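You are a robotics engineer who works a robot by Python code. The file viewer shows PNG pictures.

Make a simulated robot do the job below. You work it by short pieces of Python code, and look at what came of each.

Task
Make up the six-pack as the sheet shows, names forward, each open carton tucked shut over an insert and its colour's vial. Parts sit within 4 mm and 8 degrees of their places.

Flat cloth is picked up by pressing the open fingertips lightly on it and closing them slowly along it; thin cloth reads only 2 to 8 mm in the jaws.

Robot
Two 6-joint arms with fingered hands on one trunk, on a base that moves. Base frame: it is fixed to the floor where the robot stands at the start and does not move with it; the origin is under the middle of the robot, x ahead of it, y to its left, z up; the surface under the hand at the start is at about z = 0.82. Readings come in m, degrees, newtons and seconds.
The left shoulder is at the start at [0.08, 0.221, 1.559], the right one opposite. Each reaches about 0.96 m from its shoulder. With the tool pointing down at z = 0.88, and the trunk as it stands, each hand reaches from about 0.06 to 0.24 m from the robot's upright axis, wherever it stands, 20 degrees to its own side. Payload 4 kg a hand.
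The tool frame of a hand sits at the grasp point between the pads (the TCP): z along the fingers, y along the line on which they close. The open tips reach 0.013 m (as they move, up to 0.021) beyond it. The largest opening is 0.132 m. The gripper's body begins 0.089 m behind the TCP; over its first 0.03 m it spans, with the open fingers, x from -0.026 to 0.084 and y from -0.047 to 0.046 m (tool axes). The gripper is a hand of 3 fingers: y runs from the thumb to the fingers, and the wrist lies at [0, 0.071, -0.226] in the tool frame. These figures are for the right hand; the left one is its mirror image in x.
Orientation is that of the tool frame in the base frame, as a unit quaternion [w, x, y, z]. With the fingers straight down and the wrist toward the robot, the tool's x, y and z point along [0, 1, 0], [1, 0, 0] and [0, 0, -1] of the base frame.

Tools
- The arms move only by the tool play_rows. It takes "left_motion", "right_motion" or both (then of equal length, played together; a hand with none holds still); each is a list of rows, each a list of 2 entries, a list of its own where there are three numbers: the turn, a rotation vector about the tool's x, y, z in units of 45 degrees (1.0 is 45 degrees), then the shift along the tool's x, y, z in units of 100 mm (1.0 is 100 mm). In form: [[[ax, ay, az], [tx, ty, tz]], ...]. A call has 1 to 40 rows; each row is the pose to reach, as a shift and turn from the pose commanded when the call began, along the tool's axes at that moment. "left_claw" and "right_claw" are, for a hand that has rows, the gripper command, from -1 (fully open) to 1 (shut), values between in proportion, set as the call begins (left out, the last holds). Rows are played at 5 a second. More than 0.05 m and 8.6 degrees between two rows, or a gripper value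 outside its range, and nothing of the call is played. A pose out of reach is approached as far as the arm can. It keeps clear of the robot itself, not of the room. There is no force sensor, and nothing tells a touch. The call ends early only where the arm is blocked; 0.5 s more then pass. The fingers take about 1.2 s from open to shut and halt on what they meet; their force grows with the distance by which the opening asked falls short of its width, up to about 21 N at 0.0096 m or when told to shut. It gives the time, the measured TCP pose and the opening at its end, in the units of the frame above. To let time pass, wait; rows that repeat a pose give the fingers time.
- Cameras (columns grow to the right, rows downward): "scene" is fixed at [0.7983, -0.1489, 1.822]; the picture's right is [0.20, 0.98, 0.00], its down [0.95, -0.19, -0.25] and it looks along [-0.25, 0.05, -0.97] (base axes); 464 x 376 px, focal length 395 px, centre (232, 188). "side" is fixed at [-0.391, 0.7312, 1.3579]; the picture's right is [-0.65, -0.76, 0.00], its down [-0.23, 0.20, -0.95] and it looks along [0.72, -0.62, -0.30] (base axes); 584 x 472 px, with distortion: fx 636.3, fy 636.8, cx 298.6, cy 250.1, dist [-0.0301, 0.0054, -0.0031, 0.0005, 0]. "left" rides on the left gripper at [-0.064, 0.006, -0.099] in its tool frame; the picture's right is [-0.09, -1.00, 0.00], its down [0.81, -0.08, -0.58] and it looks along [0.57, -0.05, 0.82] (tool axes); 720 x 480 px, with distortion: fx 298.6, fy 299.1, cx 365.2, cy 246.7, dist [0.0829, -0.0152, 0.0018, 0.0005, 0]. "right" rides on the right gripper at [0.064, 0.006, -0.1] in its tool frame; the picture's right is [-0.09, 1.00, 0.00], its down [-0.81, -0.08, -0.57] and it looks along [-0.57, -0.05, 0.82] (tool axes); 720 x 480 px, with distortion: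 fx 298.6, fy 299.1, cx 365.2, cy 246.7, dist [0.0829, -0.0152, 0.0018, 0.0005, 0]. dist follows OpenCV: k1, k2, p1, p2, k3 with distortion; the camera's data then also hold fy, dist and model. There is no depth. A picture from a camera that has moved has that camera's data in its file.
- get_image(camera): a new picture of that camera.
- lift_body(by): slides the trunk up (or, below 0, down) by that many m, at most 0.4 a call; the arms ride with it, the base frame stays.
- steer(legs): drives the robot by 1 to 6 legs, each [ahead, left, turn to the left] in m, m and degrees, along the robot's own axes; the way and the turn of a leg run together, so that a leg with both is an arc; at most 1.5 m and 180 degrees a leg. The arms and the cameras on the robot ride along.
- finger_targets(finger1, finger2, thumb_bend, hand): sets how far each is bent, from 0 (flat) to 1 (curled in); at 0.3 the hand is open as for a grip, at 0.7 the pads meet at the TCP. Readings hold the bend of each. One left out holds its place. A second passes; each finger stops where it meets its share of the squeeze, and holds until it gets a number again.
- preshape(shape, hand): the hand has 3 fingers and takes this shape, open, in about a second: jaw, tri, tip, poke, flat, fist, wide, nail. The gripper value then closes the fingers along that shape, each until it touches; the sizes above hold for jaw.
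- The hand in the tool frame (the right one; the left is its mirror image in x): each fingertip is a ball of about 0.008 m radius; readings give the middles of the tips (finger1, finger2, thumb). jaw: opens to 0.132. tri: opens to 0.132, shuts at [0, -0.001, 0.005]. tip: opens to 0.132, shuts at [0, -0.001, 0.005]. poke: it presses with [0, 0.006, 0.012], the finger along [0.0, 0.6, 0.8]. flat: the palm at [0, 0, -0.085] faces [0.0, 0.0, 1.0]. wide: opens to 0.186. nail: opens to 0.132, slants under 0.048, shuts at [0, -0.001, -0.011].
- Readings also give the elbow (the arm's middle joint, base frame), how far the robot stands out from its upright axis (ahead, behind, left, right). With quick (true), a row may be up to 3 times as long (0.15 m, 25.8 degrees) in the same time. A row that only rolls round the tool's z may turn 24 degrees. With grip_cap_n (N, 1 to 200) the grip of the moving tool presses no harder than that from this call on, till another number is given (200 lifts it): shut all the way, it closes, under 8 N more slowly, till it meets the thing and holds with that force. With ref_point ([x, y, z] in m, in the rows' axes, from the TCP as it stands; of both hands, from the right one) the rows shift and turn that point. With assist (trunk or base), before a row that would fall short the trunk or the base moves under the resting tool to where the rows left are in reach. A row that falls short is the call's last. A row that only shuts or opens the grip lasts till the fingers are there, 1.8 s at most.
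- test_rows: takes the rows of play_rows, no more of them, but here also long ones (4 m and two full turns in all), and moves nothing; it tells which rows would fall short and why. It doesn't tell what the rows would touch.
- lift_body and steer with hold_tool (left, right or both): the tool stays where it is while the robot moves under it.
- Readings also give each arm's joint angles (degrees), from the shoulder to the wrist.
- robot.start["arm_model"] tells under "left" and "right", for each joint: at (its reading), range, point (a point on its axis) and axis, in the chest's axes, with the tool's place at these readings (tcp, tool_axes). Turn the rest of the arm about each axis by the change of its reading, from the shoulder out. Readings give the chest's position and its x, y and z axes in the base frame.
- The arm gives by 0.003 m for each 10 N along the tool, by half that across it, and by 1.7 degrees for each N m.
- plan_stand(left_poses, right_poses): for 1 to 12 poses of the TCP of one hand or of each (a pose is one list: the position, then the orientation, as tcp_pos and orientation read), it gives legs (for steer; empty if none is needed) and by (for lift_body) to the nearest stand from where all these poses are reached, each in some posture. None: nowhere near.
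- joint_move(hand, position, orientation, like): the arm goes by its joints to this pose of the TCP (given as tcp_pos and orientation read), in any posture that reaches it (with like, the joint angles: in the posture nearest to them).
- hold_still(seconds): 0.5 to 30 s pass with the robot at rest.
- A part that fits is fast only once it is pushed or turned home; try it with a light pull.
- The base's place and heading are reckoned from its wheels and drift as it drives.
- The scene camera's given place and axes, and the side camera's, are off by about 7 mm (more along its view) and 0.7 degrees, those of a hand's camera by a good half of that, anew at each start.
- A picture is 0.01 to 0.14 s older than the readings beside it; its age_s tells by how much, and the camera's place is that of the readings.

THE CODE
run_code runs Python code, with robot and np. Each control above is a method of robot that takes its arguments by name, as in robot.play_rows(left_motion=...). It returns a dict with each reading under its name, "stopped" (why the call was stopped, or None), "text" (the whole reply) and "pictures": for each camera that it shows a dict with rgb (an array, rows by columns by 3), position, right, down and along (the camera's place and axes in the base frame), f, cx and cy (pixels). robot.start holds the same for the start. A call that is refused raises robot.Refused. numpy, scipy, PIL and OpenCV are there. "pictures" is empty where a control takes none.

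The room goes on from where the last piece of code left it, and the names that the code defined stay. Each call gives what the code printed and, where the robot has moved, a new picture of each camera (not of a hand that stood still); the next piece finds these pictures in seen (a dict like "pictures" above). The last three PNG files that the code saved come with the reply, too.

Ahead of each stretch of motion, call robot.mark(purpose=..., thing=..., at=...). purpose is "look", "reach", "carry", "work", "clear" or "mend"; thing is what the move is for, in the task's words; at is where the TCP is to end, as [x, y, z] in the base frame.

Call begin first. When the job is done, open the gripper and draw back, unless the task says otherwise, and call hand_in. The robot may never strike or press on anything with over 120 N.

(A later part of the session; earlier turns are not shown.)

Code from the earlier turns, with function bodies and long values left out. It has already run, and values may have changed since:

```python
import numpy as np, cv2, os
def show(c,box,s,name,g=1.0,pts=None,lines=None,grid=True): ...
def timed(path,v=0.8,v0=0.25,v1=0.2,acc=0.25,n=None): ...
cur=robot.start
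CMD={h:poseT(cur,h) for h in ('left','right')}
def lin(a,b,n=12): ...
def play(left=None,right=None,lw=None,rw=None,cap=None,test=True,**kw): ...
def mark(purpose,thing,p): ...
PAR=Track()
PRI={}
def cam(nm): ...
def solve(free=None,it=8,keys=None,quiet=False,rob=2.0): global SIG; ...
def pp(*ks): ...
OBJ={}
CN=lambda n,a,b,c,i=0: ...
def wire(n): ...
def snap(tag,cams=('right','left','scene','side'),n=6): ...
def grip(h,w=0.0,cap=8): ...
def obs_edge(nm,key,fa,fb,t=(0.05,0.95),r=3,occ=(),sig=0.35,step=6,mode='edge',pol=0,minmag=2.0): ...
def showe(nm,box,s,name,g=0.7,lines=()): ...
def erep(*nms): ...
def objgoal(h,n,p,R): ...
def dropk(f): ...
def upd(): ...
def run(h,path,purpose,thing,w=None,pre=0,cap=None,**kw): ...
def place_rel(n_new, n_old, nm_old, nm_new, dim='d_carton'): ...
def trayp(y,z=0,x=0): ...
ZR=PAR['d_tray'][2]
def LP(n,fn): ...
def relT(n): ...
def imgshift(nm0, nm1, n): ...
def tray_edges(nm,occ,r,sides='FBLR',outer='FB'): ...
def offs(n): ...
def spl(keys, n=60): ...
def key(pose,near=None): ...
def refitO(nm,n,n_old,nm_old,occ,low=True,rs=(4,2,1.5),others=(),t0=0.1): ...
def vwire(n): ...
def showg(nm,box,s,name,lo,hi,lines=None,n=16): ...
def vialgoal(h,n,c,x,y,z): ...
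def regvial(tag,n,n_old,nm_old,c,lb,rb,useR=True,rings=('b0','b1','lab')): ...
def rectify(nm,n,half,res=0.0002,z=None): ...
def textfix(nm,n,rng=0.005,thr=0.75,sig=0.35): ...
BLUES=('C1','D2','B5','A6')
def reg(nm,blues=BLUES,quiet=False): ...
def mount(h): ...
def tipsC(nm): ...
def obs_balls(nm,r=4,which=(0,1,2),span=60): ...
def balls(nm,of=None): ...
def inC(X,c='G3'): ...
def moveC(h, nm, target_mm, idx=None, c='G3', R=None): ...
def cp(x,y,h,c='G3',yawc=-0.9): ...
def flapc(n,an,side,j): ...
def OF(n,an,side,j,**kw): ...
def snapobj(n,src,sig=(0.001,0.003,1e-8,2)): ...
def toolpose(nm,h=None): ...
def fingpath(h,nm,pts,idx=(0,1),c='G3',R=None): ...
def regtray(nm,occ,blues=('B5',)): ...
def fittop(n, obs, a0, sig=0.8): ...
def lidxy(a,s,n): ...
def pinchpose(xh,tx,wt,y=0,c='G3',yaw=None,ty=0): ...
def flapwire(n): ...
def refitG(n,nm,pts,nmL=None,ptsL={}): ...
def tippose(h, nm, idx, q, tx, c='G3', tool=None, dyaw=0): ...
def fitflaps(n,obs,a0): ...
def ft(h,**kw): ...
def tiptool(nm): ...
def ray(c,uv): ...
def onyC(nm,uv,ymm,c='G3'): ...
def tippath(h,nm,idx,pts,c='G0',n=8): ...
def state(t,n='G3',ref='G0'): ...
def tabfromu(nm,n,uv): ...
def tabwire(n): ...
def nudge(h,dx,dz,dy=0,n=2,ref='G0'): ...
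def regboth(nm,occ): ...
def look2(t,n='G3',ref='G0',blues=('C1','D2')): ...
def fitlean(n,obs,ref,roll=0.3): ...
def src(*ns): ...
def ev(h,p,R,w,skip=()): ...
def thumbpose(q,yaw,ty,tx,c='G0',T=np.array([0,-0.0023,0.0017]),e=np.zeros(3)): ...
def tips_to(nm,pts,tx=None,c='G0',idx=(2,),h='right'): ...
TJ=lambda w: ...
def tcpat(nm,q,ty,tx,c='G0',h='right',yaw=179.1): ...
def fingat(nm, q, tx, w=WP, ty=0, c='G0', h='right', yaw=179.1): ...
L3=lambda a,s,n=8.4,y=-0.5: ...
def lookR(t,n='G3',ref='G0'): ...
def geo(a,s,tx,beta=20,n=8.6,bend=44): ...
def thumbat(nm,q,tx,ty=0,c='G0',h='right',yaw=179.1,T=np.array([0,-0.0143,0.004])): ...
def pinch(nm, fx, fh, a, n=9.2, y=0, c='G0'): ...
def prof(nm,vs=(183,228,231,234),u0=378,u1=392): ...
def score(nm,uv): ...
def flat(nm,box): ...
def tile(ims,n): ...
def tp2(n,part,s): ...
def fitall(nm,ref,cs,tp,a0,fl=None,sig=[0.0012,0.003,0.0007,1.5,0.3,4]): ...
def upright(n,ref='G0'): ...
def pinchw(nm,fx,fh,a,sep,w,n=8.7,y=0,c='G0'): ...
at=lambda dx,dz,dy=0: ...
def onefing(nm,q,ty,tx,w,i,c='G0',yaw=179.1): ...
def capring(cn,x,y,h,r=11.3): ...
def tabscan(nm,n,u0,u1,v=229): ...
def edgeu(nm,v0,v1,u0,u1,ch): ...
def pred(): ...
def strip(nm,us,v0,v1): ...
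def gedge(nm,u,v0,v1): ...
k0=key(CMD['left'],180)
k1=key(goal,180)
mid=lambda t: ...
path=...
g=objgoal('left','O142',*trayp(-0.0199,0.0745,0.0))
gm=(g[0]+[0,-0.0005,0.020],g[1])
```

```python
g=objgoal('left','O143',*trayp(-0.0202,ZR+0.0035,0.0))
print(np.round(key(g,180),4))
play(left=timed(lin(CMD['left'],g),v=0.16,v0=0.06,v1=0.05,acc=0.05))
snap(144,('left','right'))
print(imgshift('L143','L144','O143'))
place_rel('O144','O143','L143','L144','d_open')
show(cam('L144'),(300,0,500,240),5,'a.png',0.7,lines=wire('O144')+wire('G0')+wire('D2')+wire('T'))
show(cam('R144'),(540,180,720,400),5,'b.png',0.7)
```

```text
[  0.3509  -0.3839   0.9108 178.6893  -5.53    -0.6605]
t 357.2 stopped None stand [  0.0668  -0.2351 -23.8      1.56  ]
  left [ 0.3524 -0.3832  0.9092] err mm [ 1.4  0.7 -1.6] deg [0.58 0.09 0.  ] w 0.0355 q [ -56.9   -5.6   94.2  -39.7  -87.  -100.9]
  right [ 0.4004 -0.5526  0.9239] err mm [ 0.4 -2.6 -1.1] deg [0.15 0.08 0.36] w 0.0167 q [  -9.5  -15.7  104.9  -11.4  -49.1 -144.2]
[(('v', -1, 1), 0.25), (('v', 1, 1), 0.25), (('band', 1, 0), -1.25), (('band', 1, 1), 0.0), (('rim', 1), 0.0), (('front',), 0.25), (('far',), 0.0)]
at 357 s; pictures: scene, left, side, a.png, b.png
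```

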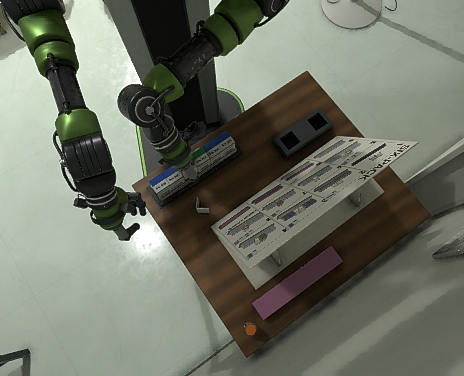

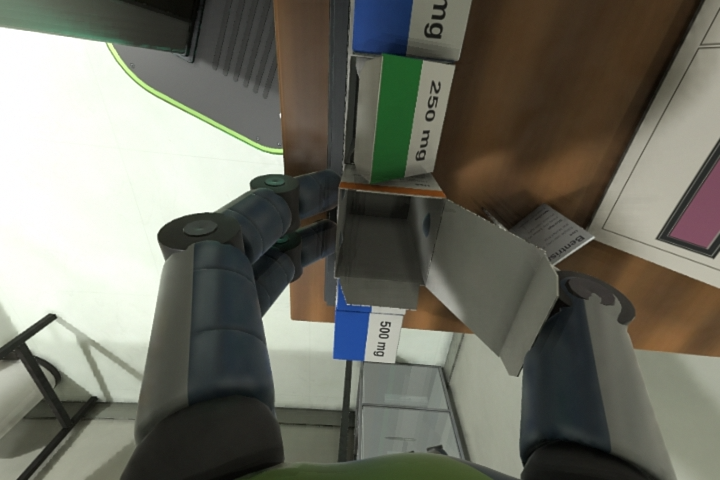

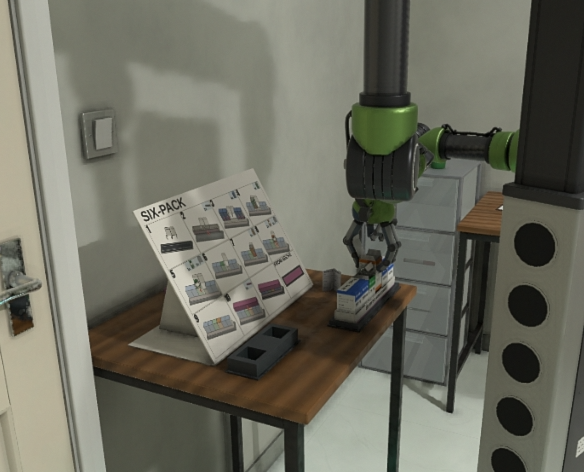

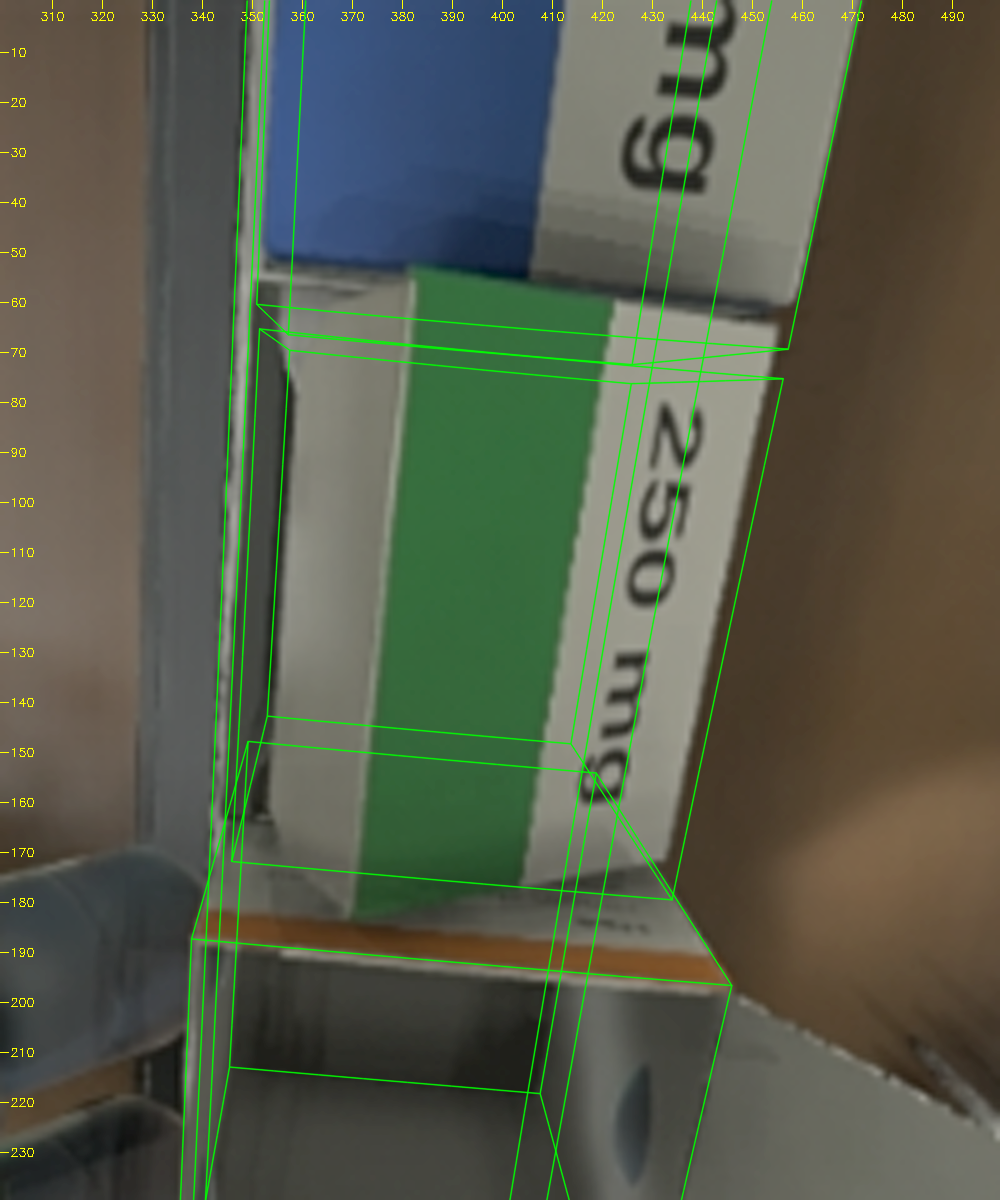

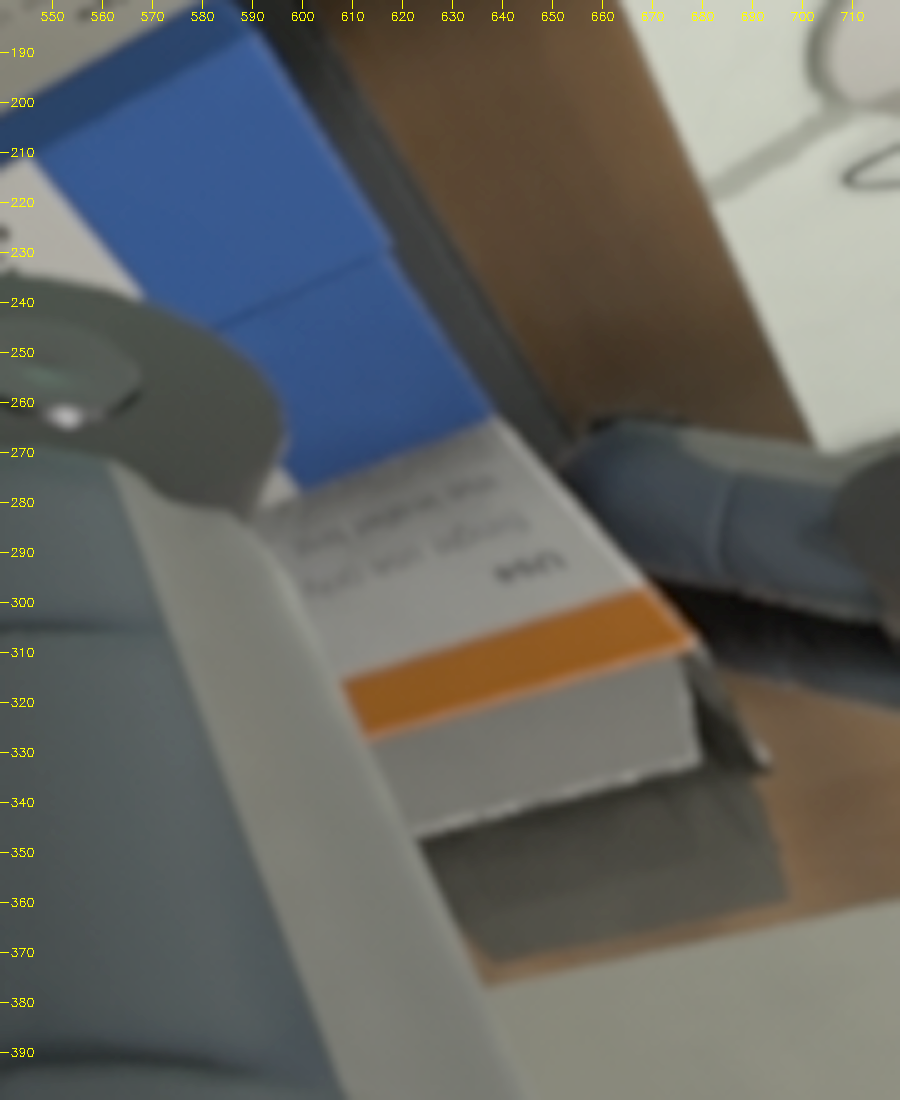

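```python
for nm in ('L143','L144'):
    PAR['n_'+nm+'']=PAR['n_'+nm]
    print(nm,[textfix(nm,o) for o in BLUES])
    dropk(lambda k:k[0]==nm and isinstance(k[1],tuple) and k[1][1:2]==('txt',))
show(cam('L144'),(300,240,460,400),6,'a.png',0.7,lines=wire('A6')+wire('B5')+wire('T'))
a=cam('R143')['rgb'].astype(float);b=cam('R144')['rgb'].astype(float)
for box in ((520,140,600,220),(560,190,640,260)):
    x0,y0,x1,y1=box;print(cv2.phaseCorrelate(a[y0:y1,x0:x1].mean(2),b[y0:y1,x0:x1].mean(2)))
print(cur['text'])
```

```text
L143 [[], [('D2', 1, 0.92, np.float64(0.1), np.float64(0.2))], [], []]
L144 [[], [], [], [('A6', 0, 0.93, np.float64(0.0), np.float64(3.1)), ('A6', 1, 0.93, np.float64(0.0), np.float64(3.1))]]
((-0.18066921575600503, -0.1079614983433217), 0.9902169600930588)
((-0.012495204045514186, 0.032619293933926485), 0.9941244737858997)
time: 357.2
left_tcp_pos: [0.4774, -0.2076, 0.9092]
left_orientation: [-0.024, 0.831, -0.554, -0.048]
left_width: 0.0355
left_shape: jaw
left_bend: [0.6, 0.6, 0.6]
left_fingertips: [[-0.012, 0.025, 0.0052], [0.0123, 0.0249, 0.0049], [0.0001, -0.0247, 0.0034]]
left_joint angles: [-56.9, -5.6, 0.0, 94.2, -39.7, -87.0, -100.9]
left_elbow: [0.2389, 0.0323, 1.1801]
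right_tcp_pos: [0.59, -0.343, 0.9239]
right_orientation: [0.084, -0.586, 0.803, 0.063]
right_width: 0.0167
right_shape: jaw
right_bend: [0.66, 0.65, 0.65]
right_fingertips: [[0.0124, 0.0162, 0.005], [-0.0125, 0.016, 0.005], [-0.0004, -0.0172, 0.0048]]
right_joint angles: [-9.5, -15.7, 0.0, 104.9, -11.4, -49.1, -144.2]
right_elbow: [0.1708, -0.4193, 1.1897]
left joints allow a turn about the tool's z of: [60.0, -40.0]
trunk travel left (down, up): [-0.812, 0.028]
robot x, y, heading: [0.1563, -0.1879, 0.1]
stands out: [0.494, 0.29, 0.319, 0.304]
chest position: [0.1571, -0.1903, 1.56]
chest axes: [[1.0, -0.0025, -0.001], [0.0025, 1.0, 0.0004], [0.001, -0.0004, 1.0]]
at 357 s; pictures: a.png
```

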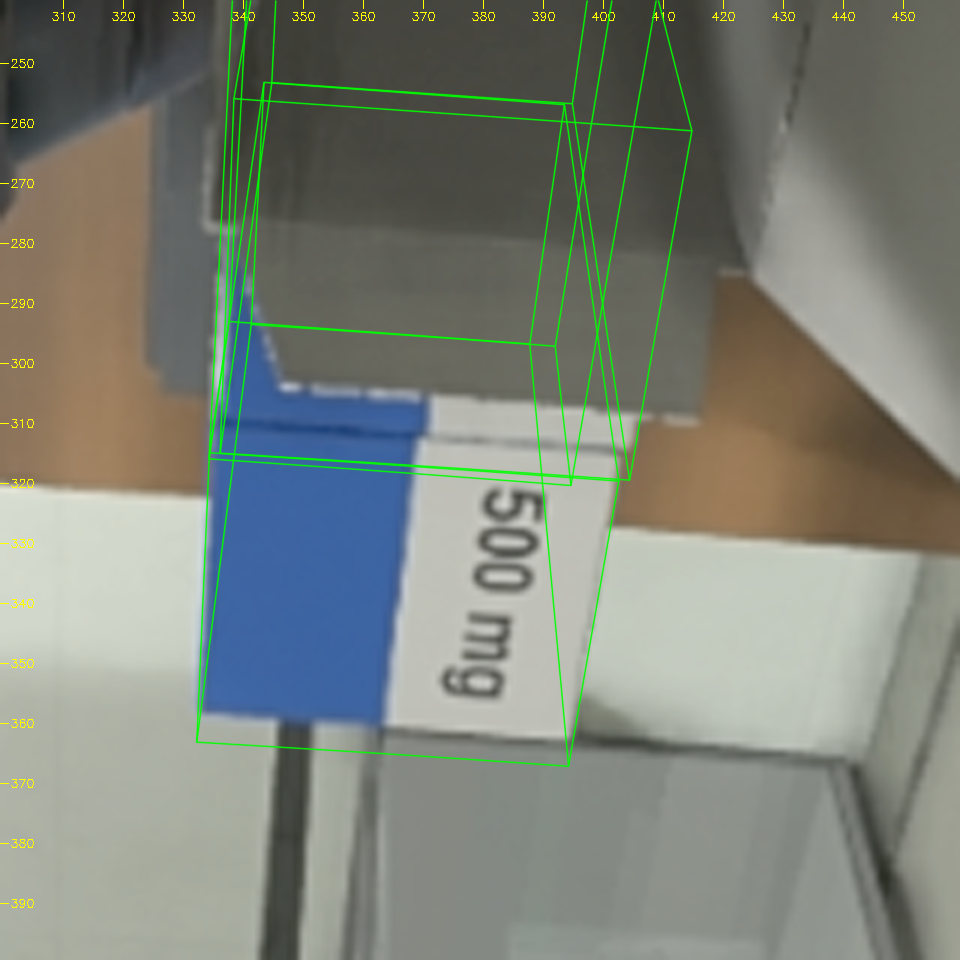

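```python
def regL(nm,n,n_old,nm_old,dy=0,occ=('A6','B5','C1','D2','G0'),t0=0.8):
    dropk(lambda k:k[0]==nm);PAR['n_'+nm][:]=0;PRI['n_'+nm][1][:3]=[0.001,0.003,0.001]
    ks=lambda k:k[0]==nm
    for it in range(2):
        o_=[x for o in BLUES for x in textfix(nm,o)]
        solve(free=['n_'+nm],keys=ks,quiet=True)
    print(o_)
    place_rel(n,n_old,nm_old,nm,OBJ[n_old])
    for rr_ in (2.5,1.5):
        [textfix(nm,o) for o in BLUES]
        tray_edges(nm,[n]+list(occ),rr_)
        for o in ('D2','A6'):
            obs_edge(nm,(o,'tx',-1),CN(o,-1,-1,1),CN(o,-1,1,1),r=rr_,occ=[n],t=(0.1,0.9));obs_edge(nm,(o,'tx',1),CN(o,1,-1,1),CN(o,1,1,1),r=rr_,occ=[n],t=(0.1,0.9))
            obs_edge(nm,(o,'lab'),LP(o,lambda h:[PAR['band'][2],-h[1],h[2]]),LP(o,lambda h:[PAR['band'][2],h[1],h[2]]),r=rr_,occ=[n],t=(0.1,0.9))
        solve(free=['n_'+nm],keys=ks,quiet=rr_>2)
        place_rel(n,n_old,nm_old,nm,OBJ[n_old])
    pp('n_'+nm);erep(nm);relT(n)
regL('L144','O144','O143','L143')
showe('L144',(310,0,490,380),3.2,'a.png',lines=wire('O144')+wire('G0'))
```

```text
[('A6', 0, 0.92, np.float64(0.0), np.float64(0.1)), ('A6', 1, 0.93, np.float64(0.0), np.float64(-0.1))]
cost 12 blocks 9 bad []
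n_L144 [-0.0003  0.0023 -0.0001 -0.0226  0.0224  0.0543] +- [0.0002 0.0004 0.0004 0.0905 0.0748 0.0453]
('L144', ('T', 'F', 1, None)) 23 0.15 0.40; ('L144', ('D2', 'tx', -1)) 6 -0.09 0.17; ('L144', ('D2', 'tx', 1)) 8 -0.10 0.06; ('L144', ('D2', 'lab')) 7 0.10 0.05; ('L144', ('A6', 'tx', -1)) 7 -0.12 0.13; ('L144', ('A6', 'tx', 1)) 7 -0.05 0.58; ('L144', ('A6', 'lab')) 7 0.00 0.16; 
[[-19.1, -37.5, 30.3], [-19.1, 0.4, 30.5]]
[[18.8, -37.5, 30.4], [18.8, 0.4, 30.6]]
angles [ 0.03  0.3  -0.14] inner half [ 19.6937 116.6061]
at 357 s; pictures: a.png
```

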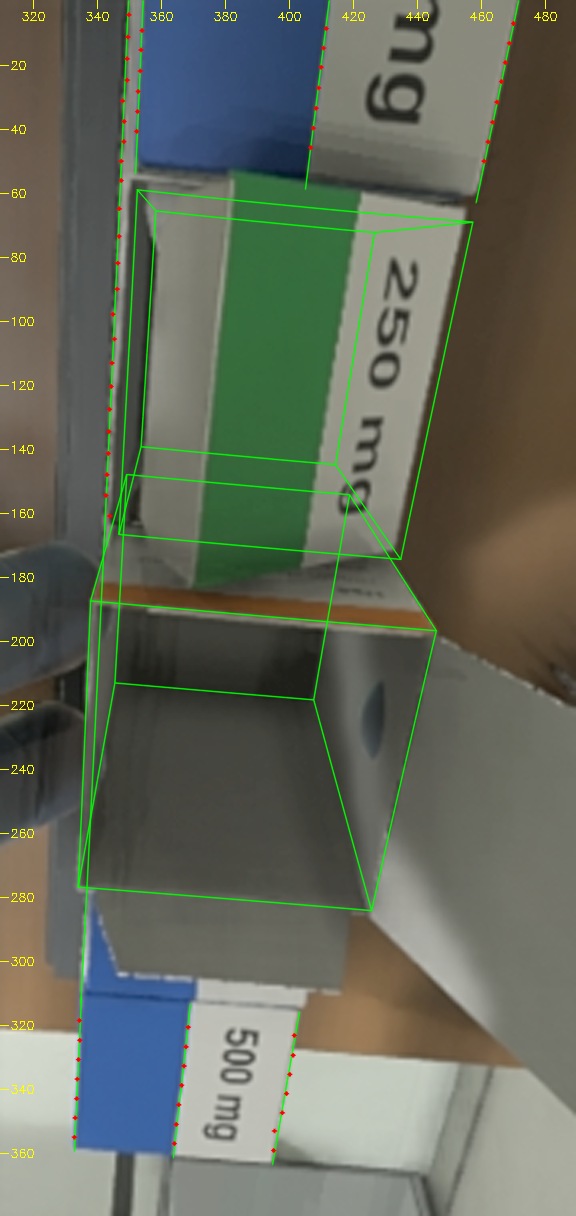

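```python
g=objgoal('left','O144',*trayp(-0.0196,ZR-0.0055,0.0))
print(np.round(key(g,180),4))
play(left=lin(CMD['left'],g,4)[1:])
snap(145,('left','right'))
print(imgshift('L143','L145','O143'))
regL('L145','O145','O143','L143')
showe('L145',(310,0,490,380),3.2,'a.png',lines=wire('O145')+wire('G0'))
show(cam('R145'),(540,180,720,400),5,'b.png',0.7)
```

```text
[  0.3511  -0.3846   0.9022 178.6495  -5.1802  -0.7244]
t 358.1 stopped None stand [  0.0668  -0.2351 -23.8      1.56  ]
  left [ 0.3498 -0.3857  0.9   ] err mm [-1.2 -1.1 -2.2] deg [ 0.42 -0.03  0.03] w 0.0355 q [-57.   -5.5  92.5 -39.8 -85.4 -99.4]
  right [ 0.4005 -0.5527  0.9239] err mm [ 0.5 -2.7 -1.1] deg [0.15 0.08 0.36] w 0.0167 q [  -9.5  -15.7  104.9  -11.4  -49.1 -144.2]
[(('v', -1, 1), 0.0), (('v', 1, 1), 0.25), (('band', 1, 0), 0.25), (('band', 1, 1), 5.75), (('rim', 1), 0.25), (('front',), 0.0), (('far',), 0.0)]
[('A6', 0, 0.93, np.float64(-0.0), np.float64(0.1)), ('A6', 1, 0.95, np.float64(-0.0), np.float64(-0.1))]
cost 19 blocks 9 bad []
n_L145 [-0.     -0.     -0.0008 -0.0311  0.0015  0.1001] +- [0.0002 0.0004 0.0004 0.0888 0.0734 0.0451]
('L145', ('T', 'F', 1, None)) 23 0.14 0.63; ('L145', ('D2', 'tx', -1)) 5 -0.10 0.15; ('L145', ('D2', 'tx', 1)) 7 -0.10 0.04; ('L145', ('D2', 'lab')) 6 0.10 0.02; ('L145', ('A6', 'tx', -1)) 7 -0.11 0.09; ('L145', ('A6', 'tx', 1)) 7 -0.26 0.63; ('L145', ('A6', 'lab')) 7 0.04 0.16; 
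[[-19.4, -39.3, 20.8], [-19.5, -1.4, 20.6]]
[[18.5, -39.3, 21.0], [18.4, -1.4, 20.8]]
angles [ 0.03 -0.37 -0.27] inner half [ 19.6937 116.6061]
at 358 s; pictures: scene, left, side, a.png, b.png
```

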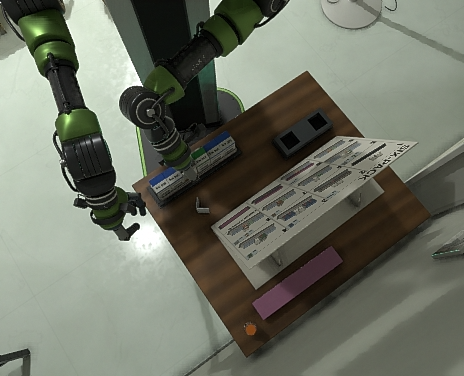

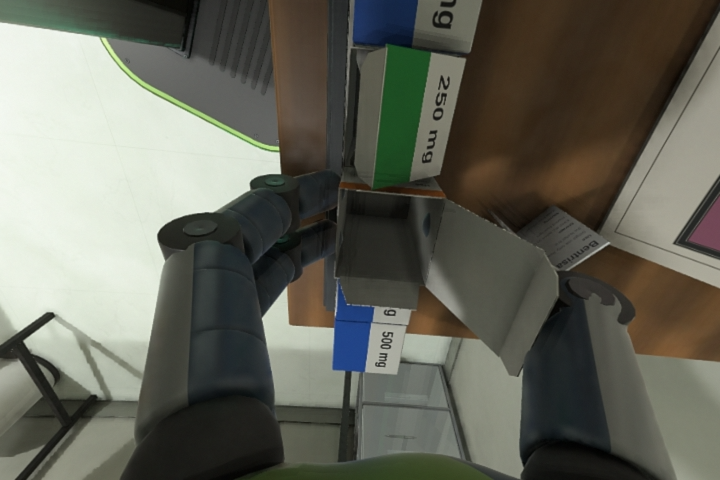

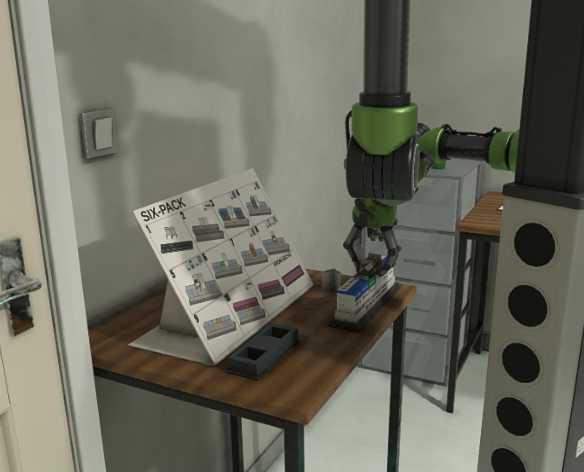

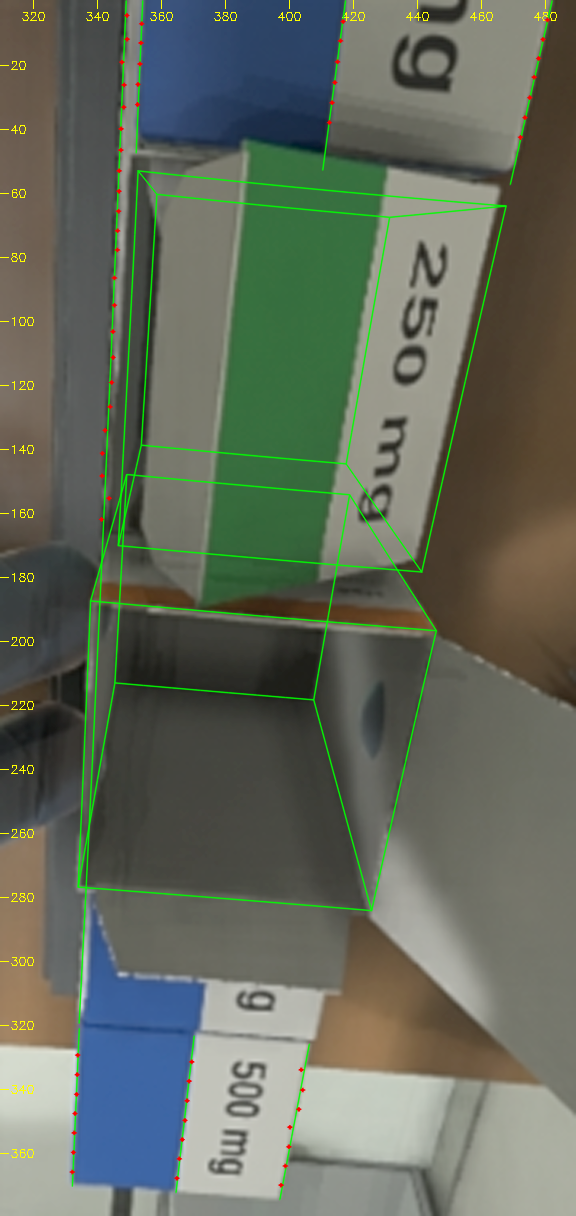

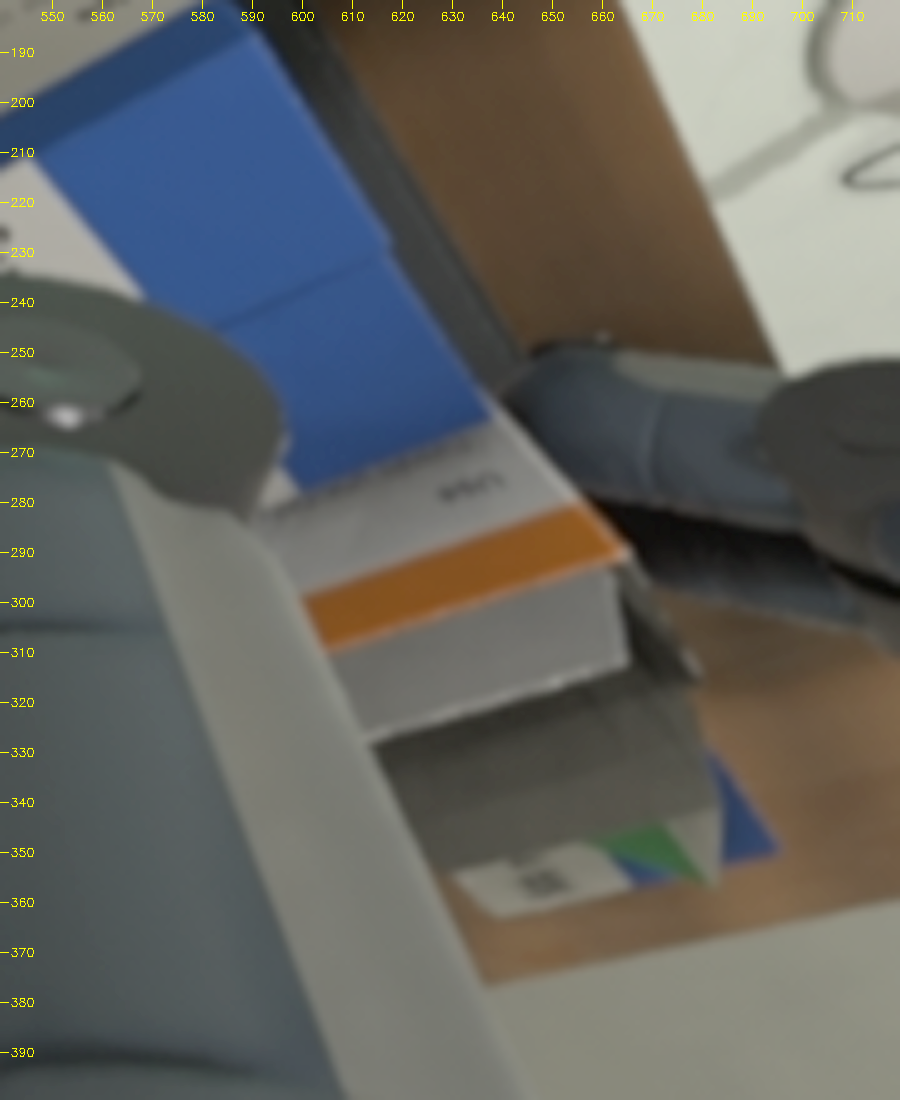

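```python
g=(CMD['left'][0]+[0.0003,0.0003,-0.0174],CMD['left'][1])
play(left=timed(lin(CMD['left'],g),v=0.08,v0=0.06,v1=0.03,acc=0.03))
snap(146,('left','right'))
print(imgshift('L143','L146','O143'))
regL('L146','O146','O143','L143')
show(cam('L146'),(300,0,600,420),2.8,'a.png',0.7,lines=wire('O146'))
show(cam('R146'),(540,180,720,400),5,'b.png',0.7)
```

```text
t 359.5 stopped None stand [  0.0668  -0.2351 -23.8      1.56  ]
  left [ 0.35   -0.3841  0.8817] err mm [-1.4  0.2 -3.1] deg [ 0.42 -0.03  0.03] w 0.0355 q [-57.   -5.   88.9 -40.  -83.  -97.4]
  right [ 0.4005 -0.5527  0.9239] err mm [ 0.5 -2.7 -1.1] deg [0.15 0.08 0.36] w 0.0167 q [  -9.5  -15.7  104.9  -11.4  -49.1 -144.2]
[(('v', -1, 1), -0.75), (('v', 1, 1), -1.25), (('band', 1, 0), 2.25), (('band', 1, 1), -1.75), (('rim', 1), -2.0), (('front',), 0.25), (('far',), 0.25)]
[('B5', 1, 0.95, np.float64(-0.0), np.float64(0.2)), ('A6', 0, 0.94, np.float64(-0.0), np.float64(0.0)), ('A6', 1, 0.95, np.float64(0.0), np.float64(-0.1))]
cost 18 blocks 10 bad []
n_L146 [-0.0001  0.0004 -0.0007 -0.0468 -0.0147  0.0512] +- [0.0001 0.0003 0.0003 0.0808 0.0702 0.0425]
('L146', ('T', 'F', 1, None)) 23 0.07 0.56; ('L146', ('D2', 'tx', -1)) 4 -0.14 0.10; ('L146', ('D2', 'tx', 1)) 6 -0.14 0.09; ('L146', ('D2', 'lab')) 5 0.19 0.02; ('L146', ('A6', 'tx', -1)) 7 -0.06 0.16; ('L146', ('A6', 'tx', 1)) 7 -0.36 0.08; ('L146', ('A6', 'lab')) 7 0.12 0.15; 
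[[-19.4, -38.8, 2.6], [-19.4, -0.9, 2.4]]
[[18.5, -38.8, 2.9], [18.5, -0.9, 2.7]]
angles [ 0.06 -0.28 -0.35] inner half [ 19.6937 116.6061]
at 360 s; pictures: scene, left, side, a.png, b.png
```

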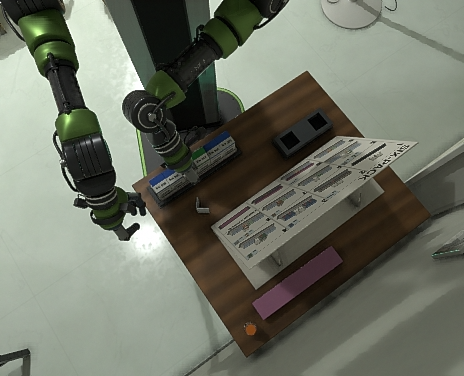

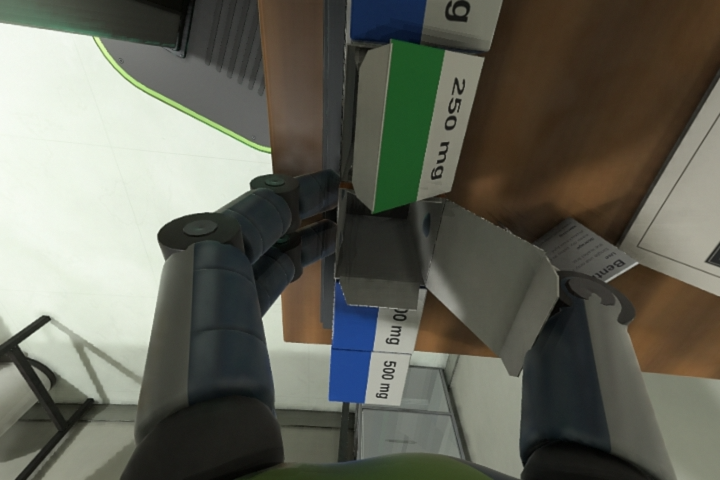

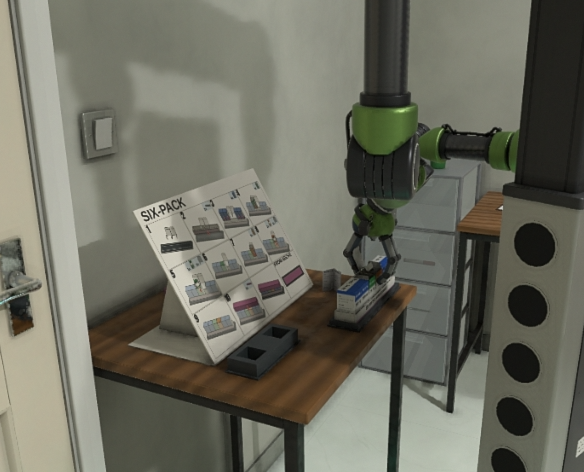

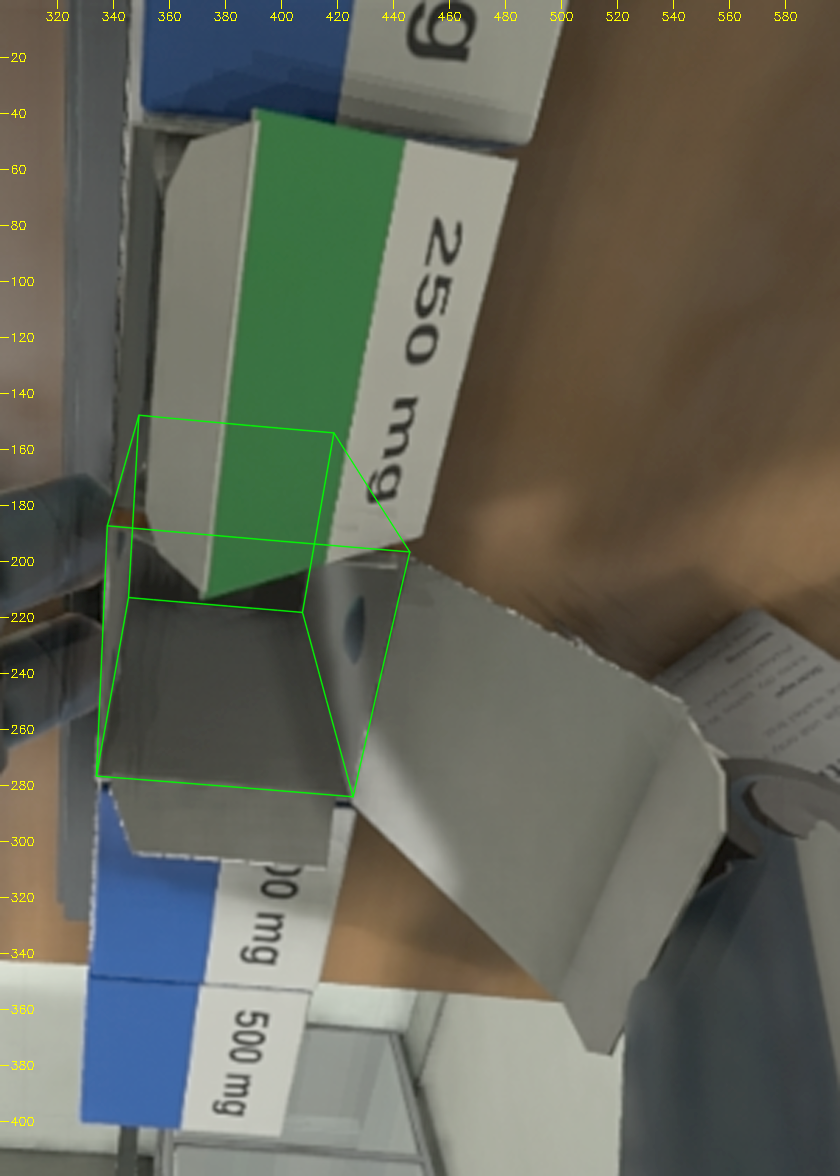

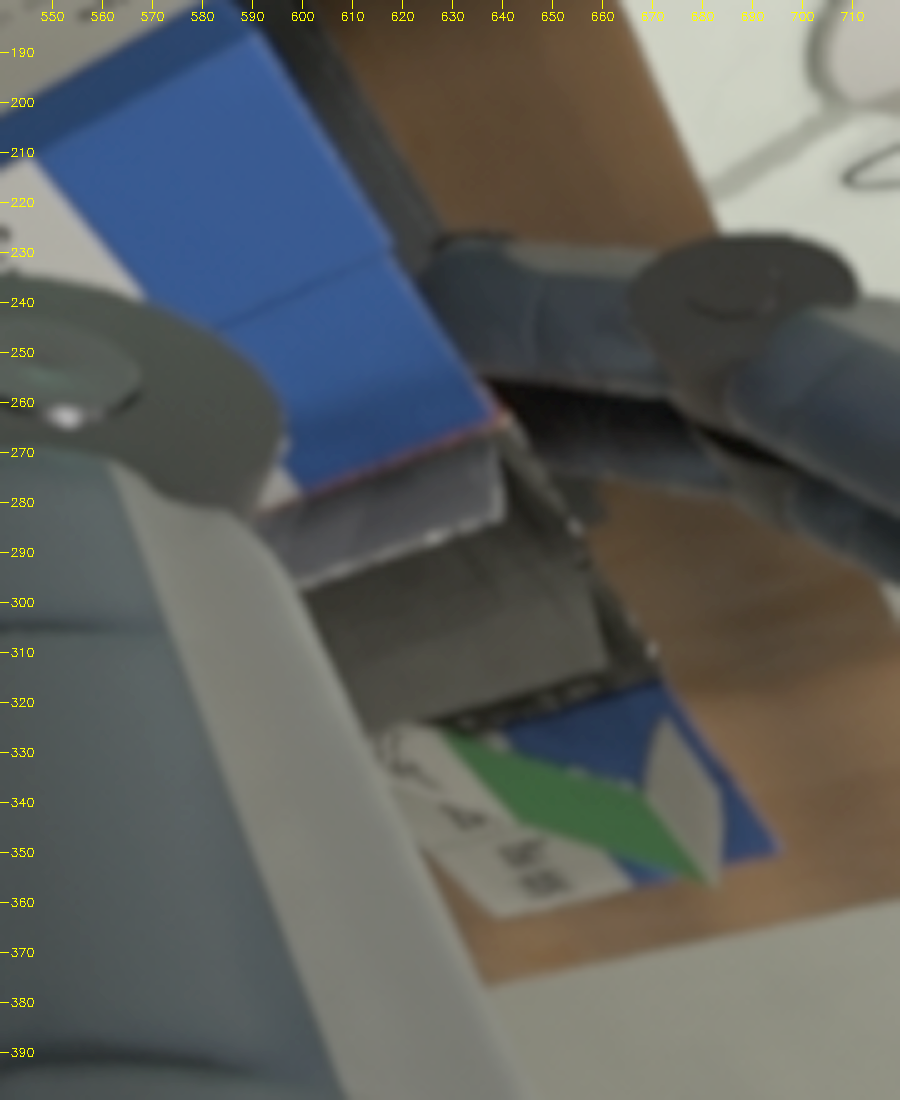

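```python
mark('clear','orange open carton',CMD['left'][0]+[0.009,0,0.065])
grip('left',0.085,6)
snap(147,('left','right'))
regL('L147','O147','O143','L143')
show(cam('L147'),(300,130,600,420),4,'a.png',0.7,lines=wire('O147'))
show(cam('R147'),(560,230,720,400),6,'b.png',0.7)
```

```text
t 360.9 stopped None stand [  0.0668  -0.2351 -23.8      1.56  ]
  left [ 0.35   -0.3844  0.8817] err mm [-1.4 -0.  -3.1] deg [0.26 0.   0.04] w 0.084 q [-57.   -5.   88.9 -40.  -83.  -97.4]
  right [ 0.4005 -0.5527  0.9239] err mm [ 0.5 -2.7 -1.1] deg [0.15 0.08 0.36] w 0.0167 q [  -9.5  -15.7  104.9  -11.4  -49.1 -144.2]
[('B5', 1, 0.93, np.float64(-0.0), np.float64(0.1)), ('A6', 0, 0.94, np.float64(-0.0), np.float64(0.0)), ('A6', 1, 0.94, np.float64(0.0), np.float64(-0.1))]
cost 14 blocks 10 bad []
n_L147 [-0.0001  0.0004 -0.0006 -0.0412  0.0062  0.0508] +- [0.0001 0.0003 0.0003 0.0807 0.0698 0.0425]
('L147', ('T', 'F', 1, None)) 23 0.13 0.36; ('L147', ('D2', 'tx', -1)) 4 -0.14 0.04; ('L147', ('D2', 'tx', 1)) 6 -0.12 0.06; ('L147', ('D2', 'lab')) 5 0.17 0.03; ('L147', ('A6', 'tx', -1)) 7 -0.05 0.18; ('L147', ('A6', 'tx', 1)) 7 -0.36 0.10; ('L147', ('A6', 'lab')) 7 0.09 0.15; 
[[-19.5, -39.1, 2.7], [-19.5, -1.2, 2.4]]
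[[18.4, -39.1, 2.9], [18.4, -1.2, 2.7]]
angles [ 0.04 -0.33 -0.32] inner half [ 19.6937 116.6061]
at 361 s; pictures: scene, left, side, a.png, b.png
```

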